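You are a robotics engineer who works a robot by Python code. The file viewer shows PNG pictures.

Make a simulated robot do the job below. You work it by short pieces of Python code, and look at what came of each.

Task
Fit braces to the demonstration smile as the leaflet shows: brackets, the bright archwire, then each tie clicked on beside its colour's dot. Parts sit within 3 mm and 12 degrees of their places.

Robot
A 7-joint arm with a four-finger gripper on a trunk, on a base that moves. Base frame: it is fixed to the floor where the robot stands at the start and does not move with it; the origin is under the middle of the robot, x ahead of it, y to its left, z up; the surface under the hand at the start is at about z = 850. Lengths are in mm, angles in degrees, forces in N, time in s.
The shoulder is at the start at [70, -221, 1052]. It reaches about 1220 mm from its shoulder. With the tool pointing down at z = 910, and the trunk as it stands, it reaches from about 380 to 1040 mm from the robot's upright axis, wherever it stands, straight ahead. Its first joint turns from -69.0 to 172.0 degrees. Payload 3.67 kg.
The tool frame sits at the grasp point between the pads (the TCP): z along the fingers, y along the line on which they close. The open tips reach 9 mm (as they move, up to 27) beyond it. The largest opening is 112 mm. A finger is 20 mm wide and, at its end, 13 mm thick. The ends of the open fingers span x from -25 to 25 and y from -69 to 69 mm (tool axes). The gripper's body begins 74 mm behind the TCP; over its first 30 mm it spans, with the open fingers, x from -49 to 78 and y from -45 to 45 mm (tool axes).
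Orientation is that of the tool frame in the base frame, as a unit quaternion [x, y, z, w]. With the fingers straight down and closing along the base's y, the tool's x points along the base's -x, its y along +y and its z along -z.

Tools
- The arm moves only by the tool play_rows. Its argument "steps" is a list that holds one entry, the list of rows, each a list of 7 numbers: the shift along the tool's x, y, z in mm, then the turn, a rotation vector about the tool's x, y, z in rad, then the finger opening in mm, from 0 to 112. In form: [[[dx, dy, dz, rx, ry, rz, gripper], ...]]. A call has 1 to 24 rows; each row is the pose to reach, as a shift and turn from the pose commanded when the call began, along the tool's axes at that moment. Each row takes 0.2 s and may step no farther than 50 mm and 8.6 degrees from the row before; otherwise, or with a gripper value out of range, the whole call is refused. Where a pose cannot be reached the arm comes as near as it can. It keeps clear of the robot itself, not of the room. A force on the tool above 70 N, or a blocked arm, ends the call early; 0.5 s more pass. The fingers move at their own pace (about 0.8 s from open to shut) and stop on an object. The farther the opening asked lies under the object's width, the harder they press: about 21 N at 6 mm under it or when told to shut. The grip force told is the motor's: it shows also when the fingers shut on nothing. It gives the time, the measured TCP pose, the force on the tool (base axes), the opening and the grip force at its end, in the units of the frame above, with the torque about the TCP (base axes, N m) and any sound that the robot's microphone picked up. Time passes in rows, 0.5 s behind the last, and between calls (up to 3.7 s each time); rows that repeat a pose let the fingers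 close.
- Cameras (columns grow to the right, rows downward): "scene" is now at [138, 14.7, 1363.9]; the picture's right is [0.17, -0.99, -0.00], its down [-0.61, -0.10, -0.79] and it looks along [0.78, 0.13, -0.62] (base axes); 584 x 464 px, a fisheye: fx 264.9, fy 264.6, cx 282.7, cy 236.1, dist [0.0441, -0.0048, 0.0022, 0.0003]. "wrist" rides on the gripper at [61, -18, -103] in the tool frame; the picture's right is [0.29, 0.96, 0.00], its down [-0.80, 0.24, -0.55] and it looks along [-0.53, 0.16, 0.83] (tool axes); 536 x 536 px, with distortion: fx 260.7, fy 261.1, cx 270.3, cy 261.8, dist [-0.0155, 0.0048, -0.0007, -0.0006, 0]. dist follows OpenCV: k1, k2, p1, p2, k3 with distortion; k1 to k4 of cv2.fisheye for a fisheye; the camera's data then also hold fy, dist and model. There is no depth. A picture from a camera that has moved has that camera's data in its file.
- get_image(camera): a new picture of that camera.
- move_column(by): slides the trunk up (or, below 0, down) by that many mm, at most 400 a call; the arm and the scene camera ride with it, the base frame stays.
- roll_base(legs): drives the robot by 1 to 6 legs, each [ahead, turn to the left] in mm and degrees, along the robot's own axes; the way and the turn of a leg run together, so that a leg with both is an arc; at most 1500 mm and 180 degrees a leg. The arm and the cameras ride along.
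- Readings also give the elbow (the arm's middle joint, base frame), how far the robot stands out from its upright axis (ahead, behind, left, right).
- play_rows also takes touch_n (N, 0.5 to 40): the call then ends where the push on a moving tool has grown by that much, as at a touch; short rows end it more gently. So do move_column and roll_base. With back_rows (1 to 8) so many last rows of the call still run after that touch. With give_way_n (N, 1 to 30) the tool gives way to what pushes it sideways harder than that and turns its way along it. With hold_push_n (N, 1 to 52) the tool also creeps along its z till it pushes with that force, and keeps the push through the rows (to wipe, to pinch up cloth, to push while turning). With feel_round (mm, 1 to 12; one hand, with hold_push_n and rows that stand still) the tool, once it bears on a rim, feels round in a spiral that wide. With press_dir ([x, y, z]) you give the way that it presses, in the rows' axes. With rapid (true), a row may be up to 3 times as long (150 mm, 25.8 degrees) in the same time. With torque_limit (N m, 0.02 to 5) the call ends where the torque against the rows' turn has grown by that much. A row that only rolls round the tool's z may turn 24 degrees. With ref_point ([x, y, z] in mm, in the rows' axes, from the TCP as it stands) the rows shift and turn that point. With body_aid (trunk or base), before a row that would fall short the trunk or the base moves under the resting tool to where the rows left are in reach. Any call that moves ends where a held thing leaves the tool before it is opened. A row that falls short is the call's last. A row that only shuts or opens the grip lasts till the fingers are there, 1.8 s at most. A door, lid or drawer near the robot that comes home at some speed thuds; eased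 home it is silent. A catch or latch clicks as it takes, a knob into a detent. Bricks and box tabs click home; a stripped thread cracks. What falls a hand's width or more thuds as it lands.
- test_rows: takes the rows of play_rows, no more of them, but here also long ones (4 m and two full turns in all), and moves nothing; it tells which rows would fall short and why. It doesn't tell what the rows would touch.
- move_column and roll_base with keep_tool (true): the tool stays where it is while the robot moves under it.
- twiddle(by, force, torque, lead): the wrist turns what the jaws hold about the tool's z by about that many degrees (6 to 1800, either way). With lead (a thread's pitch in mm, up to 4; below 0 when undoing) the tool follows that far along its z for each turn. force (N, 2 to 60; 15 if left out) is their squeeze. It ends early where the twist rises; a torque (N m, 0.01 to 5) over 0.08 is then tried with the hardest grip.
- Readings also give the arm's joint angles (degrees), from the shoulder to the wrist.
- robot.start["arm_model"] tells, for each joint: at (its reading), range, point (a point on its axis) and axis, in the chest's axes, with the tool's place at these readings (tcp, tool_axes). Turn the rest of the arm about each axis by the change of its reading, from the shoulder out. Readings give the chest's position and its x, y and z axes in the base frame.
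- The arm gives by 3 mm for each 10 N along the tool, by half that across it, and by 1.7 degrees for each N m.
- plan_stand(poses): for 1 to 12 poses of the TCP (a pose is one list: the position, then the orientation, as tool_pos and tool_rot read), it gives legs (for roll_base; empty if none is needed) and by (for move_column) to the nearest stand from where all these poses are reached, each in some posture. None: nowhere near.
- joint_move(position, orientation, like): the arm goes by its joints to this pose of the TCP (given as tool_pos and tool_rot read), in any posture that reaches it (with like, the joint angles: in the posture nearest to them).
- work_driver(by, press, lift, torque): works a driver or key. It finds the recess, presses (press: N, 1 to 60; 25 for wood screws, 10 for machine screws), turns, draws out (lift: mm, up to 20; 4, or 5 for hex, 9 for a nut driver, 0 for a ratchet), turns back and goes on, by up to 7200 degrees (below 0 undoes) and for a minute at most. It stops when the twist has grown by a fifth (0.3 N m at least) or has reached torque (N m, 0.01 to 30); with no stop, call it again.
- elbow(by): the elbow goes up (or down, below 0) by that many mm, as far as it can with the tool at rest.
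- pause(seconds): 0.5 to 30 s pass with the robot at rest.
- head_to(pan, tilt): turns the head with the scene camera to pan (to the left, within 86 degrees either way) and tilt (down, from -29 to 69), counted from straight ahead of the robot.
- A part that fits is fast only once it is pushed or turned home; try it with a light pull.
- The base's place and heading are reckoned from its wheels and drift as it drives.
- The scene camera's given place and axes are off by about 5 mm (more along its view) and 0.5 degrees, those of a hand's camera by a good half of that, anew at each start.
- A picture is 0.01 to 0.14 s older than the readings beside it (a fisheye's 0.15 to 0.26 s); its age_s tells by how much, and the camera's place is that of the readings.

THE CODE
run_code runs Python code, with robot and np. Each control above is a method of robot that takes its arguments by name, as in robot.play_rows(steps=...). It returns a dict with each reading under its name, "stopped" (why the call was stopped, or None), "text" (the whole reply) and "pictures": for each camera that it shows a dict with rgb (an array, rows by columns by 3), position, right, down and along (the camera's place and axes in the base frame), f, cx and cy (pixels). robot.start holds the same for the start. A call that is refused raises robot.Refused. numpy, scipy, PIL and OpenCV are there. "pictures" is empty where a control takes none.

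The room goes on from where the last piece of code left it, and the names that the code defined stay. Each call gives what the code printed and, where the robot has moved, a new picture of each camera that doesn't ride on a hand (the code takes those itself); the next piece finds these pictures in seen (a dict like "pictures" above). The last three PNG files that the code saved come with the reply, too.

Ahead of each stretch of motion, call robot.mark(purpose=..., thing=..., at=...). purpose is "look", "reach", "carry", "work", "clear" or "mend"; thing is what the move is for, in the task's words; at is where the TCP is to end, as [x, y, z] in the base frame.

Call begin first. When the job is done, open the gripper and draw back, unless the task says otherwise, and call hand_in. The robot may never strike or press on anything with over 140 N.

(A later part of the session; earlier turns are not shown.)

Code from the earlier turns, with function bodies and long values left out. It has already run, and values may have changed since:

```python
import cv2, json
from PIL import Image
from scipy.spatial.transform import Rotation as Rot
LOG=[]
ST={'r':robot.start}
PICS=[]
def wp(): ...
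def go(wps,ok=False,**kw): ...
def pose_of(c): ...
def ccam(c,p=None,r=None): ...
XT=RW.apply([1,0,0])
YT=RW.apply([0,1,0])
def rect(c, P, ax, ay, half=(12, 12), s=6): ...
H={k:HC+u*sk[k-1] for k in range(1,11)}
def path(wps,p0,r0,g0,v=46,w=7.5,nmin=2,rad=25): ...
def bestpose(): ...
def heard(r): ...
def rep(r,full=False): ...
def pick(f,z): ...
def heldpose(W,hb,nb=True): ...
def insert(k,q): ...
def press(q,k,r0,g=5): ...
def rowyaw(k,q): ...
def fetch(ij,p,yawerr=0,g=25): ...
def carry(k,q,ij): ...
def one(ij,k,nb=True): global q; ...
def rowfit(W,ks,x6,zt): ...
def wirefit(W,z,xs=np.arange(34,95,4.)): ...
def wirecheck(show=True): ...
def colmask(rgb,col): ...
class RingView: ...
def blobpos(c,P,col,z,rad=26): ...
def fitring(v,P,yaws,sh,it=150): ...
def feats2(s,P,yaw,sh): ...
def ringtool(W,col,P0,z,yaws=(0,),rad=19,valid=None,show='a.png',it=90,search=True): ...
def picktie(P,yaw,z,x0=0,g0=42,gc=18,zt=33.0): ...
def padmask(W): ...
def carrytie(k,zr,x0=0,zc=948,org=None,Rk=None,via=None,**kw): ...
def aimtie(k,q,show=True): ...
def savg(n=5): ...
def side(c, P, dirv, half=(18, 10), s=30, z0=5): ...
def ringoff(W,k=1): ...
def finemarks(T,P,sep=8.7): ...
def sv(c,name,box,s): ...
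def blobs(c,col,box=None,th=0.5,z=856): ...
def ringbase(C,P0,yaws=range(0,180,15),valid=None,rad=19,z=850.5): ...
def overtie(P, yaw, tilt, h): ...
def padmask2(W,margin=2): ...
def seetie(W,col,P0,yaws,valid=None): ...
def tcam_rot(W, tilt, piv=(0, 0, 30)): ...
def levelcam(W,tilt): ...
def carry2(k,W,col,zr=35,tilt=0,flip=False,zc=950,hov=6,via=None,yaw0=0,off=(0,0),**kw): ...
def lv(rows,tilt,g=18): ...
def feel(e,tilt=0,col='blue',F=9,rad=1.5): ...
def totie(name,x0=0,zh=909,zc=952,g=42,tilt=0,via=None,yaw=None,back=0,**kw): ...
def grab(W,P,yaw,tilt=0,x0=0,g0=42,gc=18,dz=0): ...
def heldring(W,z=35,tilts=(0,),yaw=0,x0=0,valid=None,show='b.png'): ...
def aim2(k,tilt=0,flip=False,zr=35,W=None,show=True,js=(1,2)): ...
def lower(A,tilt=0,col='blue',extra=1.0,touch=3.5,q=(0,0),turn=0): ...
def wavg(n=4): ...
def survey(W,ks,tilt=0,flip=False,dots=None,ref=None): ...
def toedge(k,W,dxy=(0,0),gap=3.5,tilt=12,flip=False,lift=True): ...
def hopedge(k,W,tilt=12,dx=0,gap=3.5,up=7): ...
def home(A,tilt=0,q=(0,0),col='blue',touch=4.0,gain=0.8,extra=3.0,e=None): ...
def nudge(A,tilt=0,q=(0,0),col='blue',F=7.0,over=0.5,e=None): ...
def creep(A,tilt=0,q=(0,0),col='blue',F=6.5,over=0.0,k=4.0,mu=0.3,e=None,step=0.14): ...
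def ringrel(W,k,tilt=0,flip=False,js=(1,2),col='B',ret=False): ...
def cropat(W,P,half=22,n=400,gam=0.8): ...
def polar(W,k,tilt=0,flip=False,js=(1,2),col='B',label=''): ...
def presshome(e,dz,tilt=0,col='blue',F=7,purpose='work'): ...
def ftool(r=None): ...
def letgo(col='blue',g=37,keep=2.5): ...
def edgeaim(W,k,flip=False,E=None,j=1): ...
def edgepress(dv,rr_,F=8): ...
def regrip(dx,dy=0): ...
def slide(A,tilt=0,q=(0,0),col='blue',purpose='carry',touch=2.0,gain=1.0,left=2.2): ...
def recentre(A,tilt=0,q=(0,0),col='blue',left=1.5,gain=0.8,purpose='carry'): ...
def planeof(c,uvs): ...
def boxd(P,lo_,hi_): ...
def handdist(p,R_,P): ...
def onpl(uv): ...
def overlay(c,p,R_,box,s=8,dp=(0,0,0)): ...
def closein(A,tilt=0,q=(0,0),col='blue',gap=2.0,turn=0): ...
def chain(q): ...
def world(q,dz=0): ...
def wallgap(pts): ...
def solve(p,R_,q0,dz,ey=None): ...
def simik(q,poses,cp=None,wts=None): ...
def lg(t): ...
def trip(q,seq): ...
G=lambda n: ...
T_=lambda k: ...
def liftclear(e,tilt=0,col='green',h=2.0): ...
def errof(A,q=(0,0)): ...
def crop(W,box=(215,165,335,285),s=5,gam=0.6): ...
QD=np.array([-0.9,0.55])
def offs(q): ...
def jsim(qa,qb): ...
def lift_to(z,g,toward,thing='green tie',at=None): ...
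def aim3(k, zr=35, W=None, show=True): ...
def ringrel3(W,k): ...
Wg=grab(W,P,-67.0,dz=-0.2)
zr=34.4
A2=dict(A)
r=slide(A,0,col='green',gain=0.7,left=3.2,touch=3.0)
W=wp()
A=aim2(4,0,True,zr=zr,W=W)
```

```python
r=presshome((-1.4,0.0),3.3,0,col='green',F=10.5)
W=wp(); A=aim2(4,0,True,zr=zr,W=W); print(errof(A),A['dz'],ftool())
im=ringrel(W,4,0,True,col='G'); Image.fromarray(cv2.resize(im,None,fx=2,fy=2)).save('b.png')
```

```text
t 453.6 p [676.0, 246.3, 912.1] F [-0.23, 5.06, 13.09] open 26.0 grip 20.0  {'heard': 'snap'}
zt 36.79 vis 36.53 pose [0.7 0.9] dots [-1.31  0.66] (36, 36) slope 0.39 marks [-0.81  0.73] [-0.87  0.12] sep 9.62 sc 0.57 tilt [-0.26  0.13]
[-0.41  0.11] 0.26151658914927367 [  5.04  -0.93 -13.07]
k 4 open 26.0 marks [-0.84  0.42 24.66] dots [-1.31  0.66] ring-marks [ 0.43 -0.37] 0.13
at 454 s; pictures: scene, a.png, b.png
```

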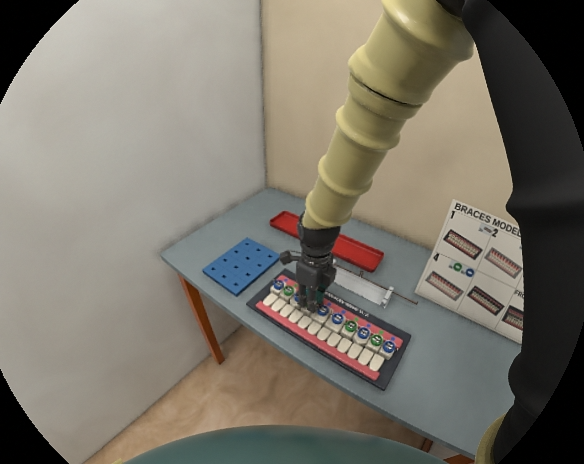

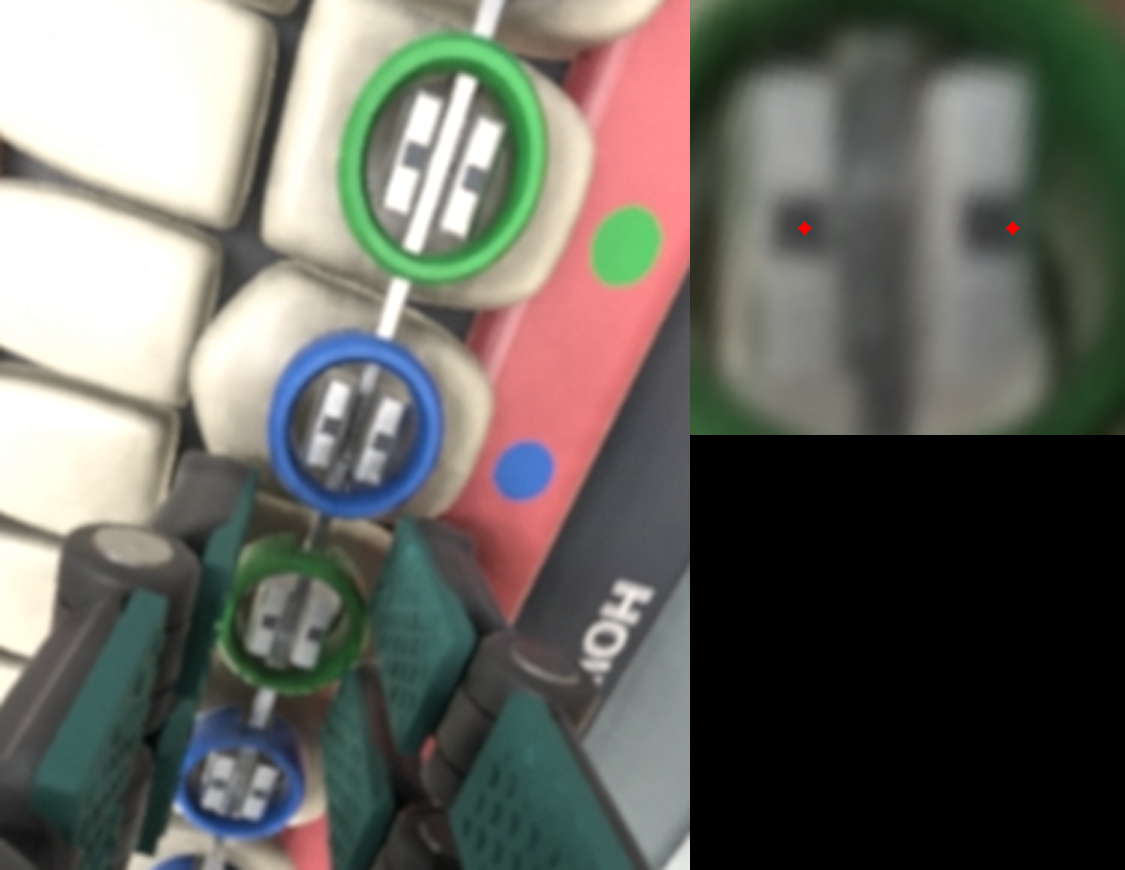

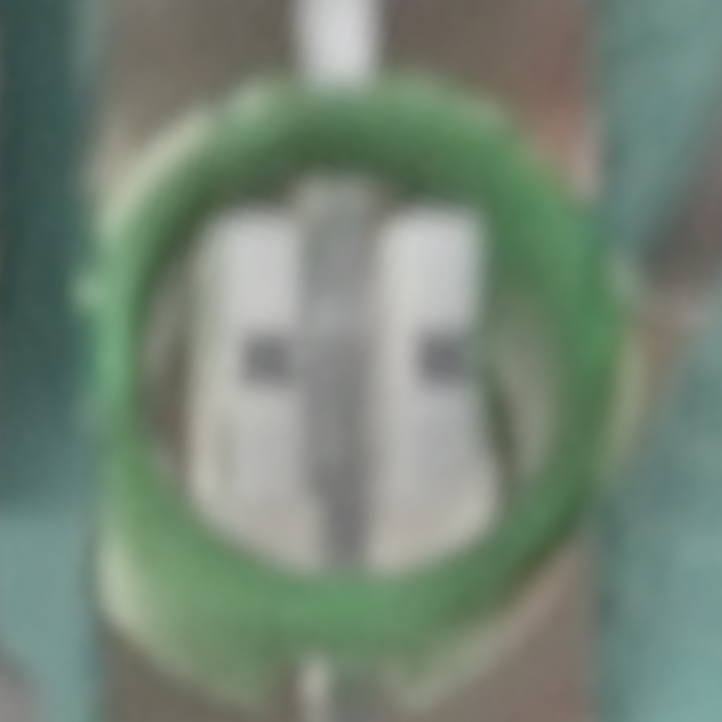

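```python
letgo('green')
p,r_=bestpose(); end=np.array([625.0,10,1040])
robot.mark(purpose='clear',thing='demonstration smile',at=end.tolist())
wps=[(p+[0,0,26],r_,37),(p+[-4,-22,62],r_,45),(end,r_,60)]
r0_=ST['r']; q=np.array(r0_['joint angles']); CP=np.array(r0_['chest position']); CH=Rot.from_matrix(np.array(r0_['chest axes']).T)
pth=path(wps,p,r_,37); o=simik(q,pth); print(o[-1][0].round(),o[-1][1][3].round(),min(wallgap(x[1]) for x in o))
assert min(wallgap(x[1]) for x in o)>150
r=go(wps,org=(p,r_)); print(r['elbow'],r['joint angles'],heard(r))
W=wavg(5); Image.fromarray(cv2.resize(np.clip(W['rgb'],0,255).astype(np.uint8),None,fx=2,fy=2,interpolation=cv2.INTER_CUBIC)).save('a.png')
S=savg(6); Image.fromarray(cv2.resize(np.clip(S['rgb'],0,255).astype(np.uint8)[190:420,180:560],None,fx=3.5,fy=3.5,interpolation=cv2.INTER_CUBIC)).save('c.png')
```

```text
t 454.3 p [674.8, 246.1, 909.5] F [0.0, 0.5, 0.1] open 37.3 grip 0.0  
[174.   5.   9. 142. -10. -33. 135.] [ 390. -164. 1644.] 249.74009888533922
t 456.9 p [626.3, 9.9, 1039.1] F [0.4, -0.2, -0.8] open 59.7 grip 0.2  
[472.3, -293.4, 1606.0] [169.6, 22.7, 17.9, 142.2, -39.0, -41.5, 164.7]
at 457 s; pictures: scene, a.png, c.png
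```

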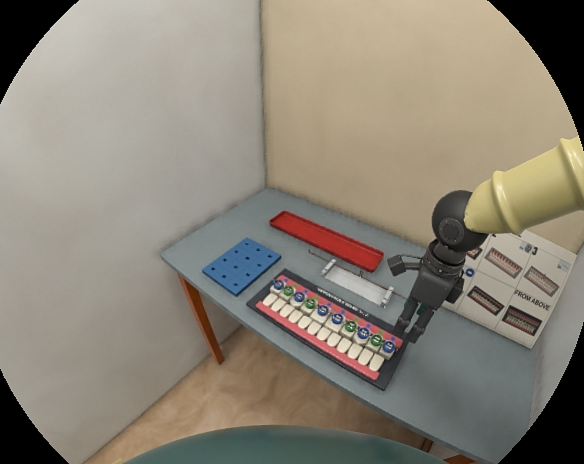

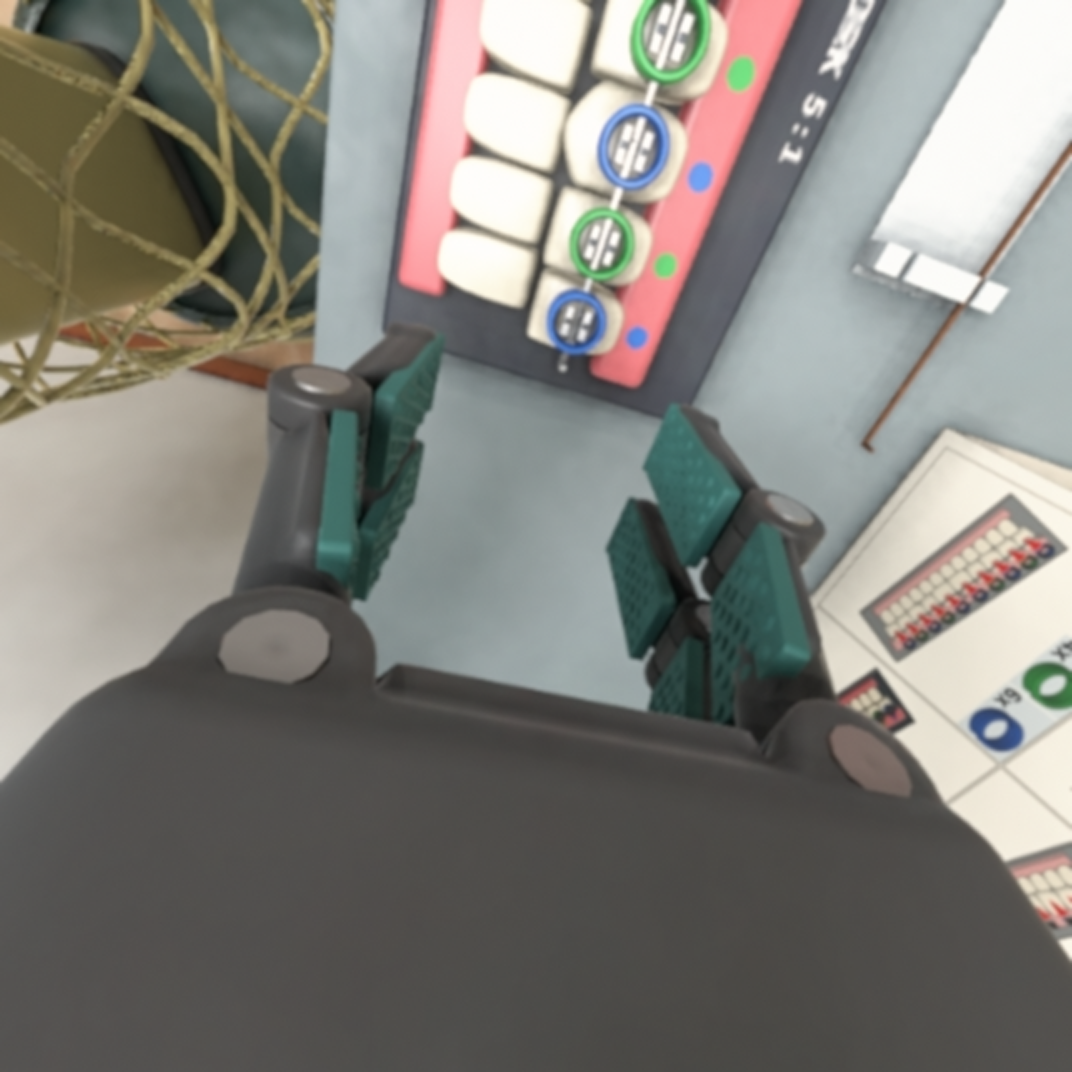

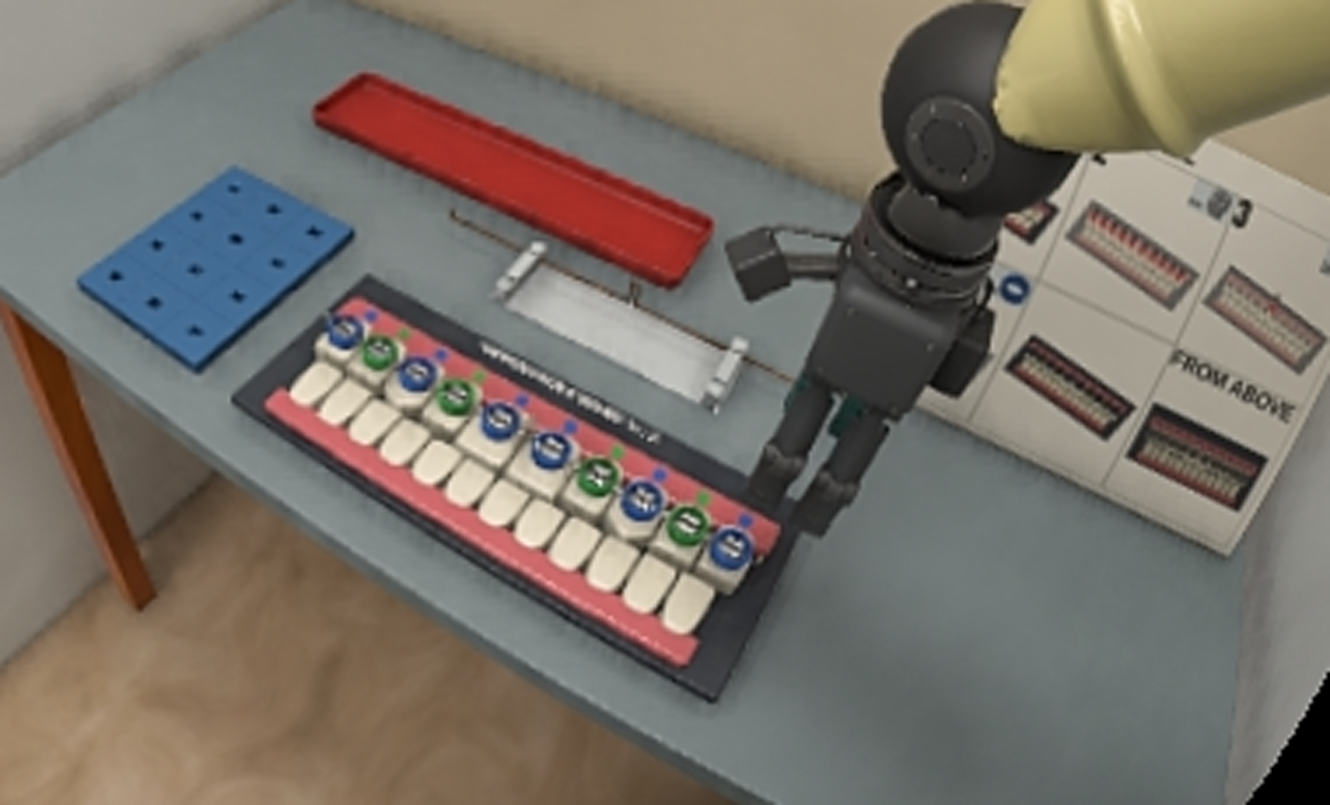

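```python
print(XT,YT)
def near(y,zlo,zhi,op):
    return [i for i,c in enumerate(PICS) if i>240 and abs(pose_of(c)[0][1]-y)<12 and zlo<pose_of(c)[0][2]<zhi and pose_of(c)[0][0]<700 and abs(c['open']-op)<3]
iL=near(318,905,930,26); iM=near(126,910,930,26); print(iL,iM)
def view(c,P,z,half=(32,22),s=10):
    C=ccam(c); im=rect(C,np.r_[P[:2],z],XT,YT,half,s); im=np.clip(im,0,255).astype(np.uint8).copy()
    for a in range(-30,31,5):
        y=int((a+half[0])*s); cv2.line(im,(0,y),(14 if a%10 else 28,y),(255,255,0),1)
    for b in range(-20,21,5):
        x=int((b+half[1])*s); cv2.line(im,(x,0),(x,14 if b%10 else 28),(255,255,0),1)
    return im
ims=[view(PICS[iL[1]],H[1],887.3),view(PICS[iL[1]],H[1],893),view(W,H[10],887.3),view(W,H[10],893)]
Image.fromarray(np.hstack(ims)).save('a.png')
M=0.5*(H[5]+H[6])
ims=[view(PICS[iM[0]],M,z) for z in (882,887.3,905)]+[view(PICS[iM[-1]],M,905)]
Image.fromarray(np.hstack(ims)).save('b.png')
print(ccam(PICS[iL[1]])['position'],ccam(W)['position'],ccam(PICS[iM[0]])['position'],M)
```

```text
[-0.14 -0.99  0.  ] [-0.99  0.14  0.  ]
[266, 267, 268, 269, 270, 271, 272, 273, 274] [256, 257, 258, 259, 260]
[ 677.5   380.66 1032.54] [ 617.34   74.67 1145.69] [ 651.07  190.29 1034.64] [667.9  186.69 875.3 ]
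at 457 s; pictures: a.png, b.png
```

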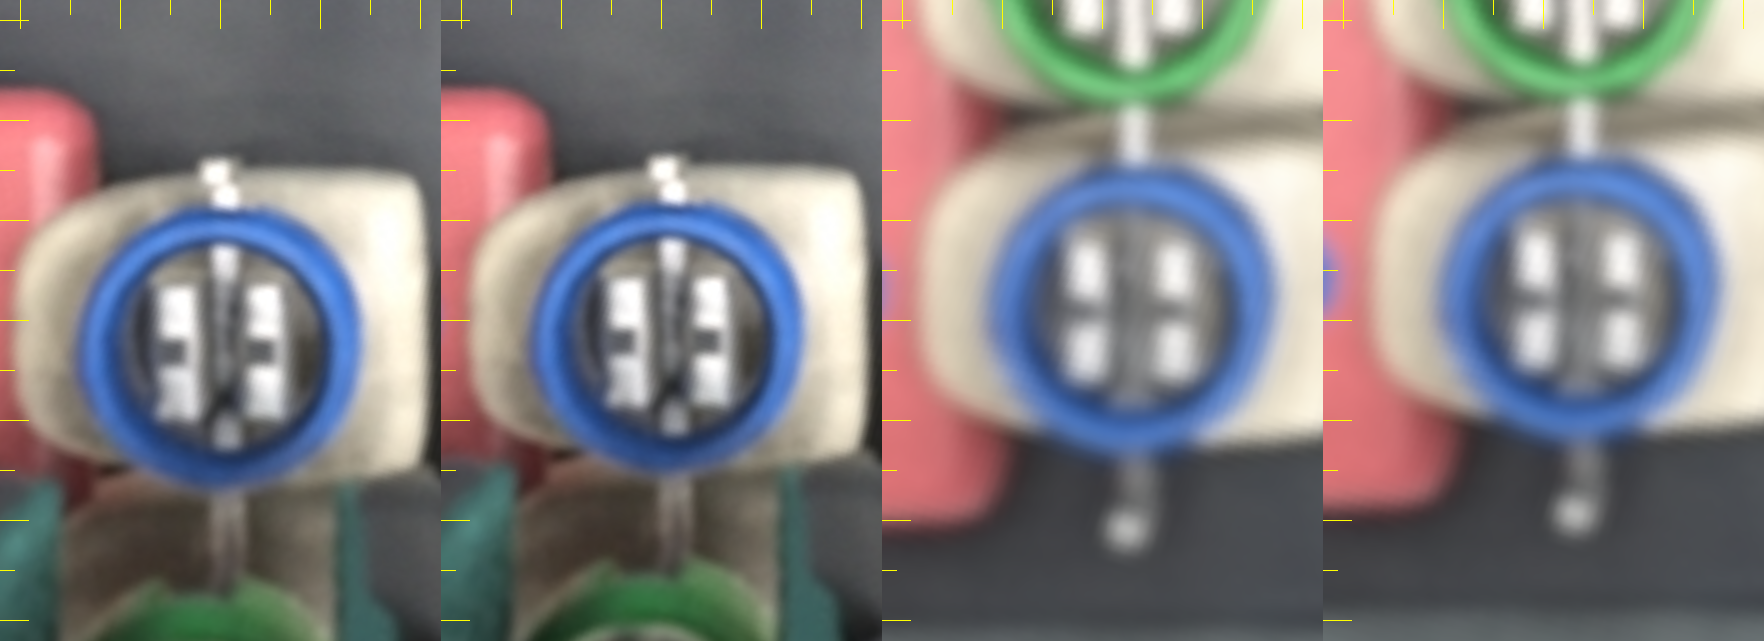

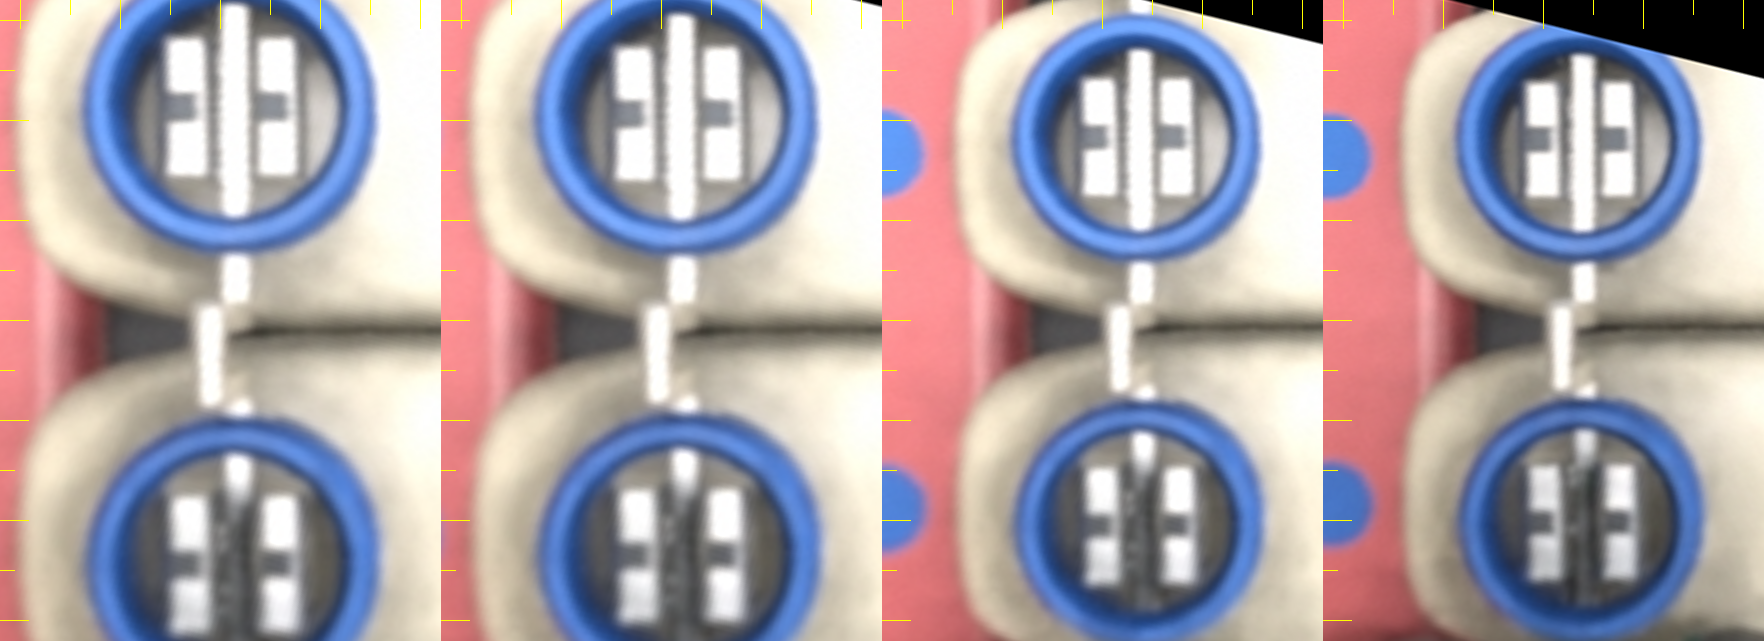

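```python
tot=0; ev=[]
for l in LOG:
    h=l.get('heard','')
    if h: tot+=h.count('snap')-h.count('pop'); ev.append((l['clock'],round(l['tool_pos'][1]),h))
print('snaps minus pops:',tot); print(ev[20:]); print({h for _,_,h in ev})
print(max(np.linalg.norm(l['contact_force']) for l in LOG), ST['r']['opening'], ST['r']['tool_pos'], ST['r']['stops so far'])
```

```text
snaps minus pops: 20
[(228.7, 354, 'pop, snap'), (234.4, 353, 'pop'), (236.1, 353, 'snap'), (252.1, 280, 'pop, snap'), (263.3, 224, 'pop'), (266.2, 222, 'snap'), (272.9, 230, 'snap'), (277.3, 303, 'snap'), (281.9, 366, 'snap'), (307.5, 164, 'pop'), (308.7, 164, 'snap'), (313.9, 209, 'pop'), (316.1, 208, 'snap'), (326.9, 150, 'snap'), (342.7, 88, 'snap'), (363.7, 23, 'snap'), (387.6, 55, 'pop, snap'), (393.1, 34, 'snap'), (407.1, 125, 'snap'), (431.1, 318, 'pop, snap'), (436.5, 296, 'snap'), (453.6, 246, 'snap')]
{'snap', 'pop', 'pop, snap'}
35.169020458352264 59.7 [626.3, 9.9, 1039.1] 1
at 457 s; pictures: none, as the robot has not moved
```

Request:
hand_in()

```text
Handed in.
```

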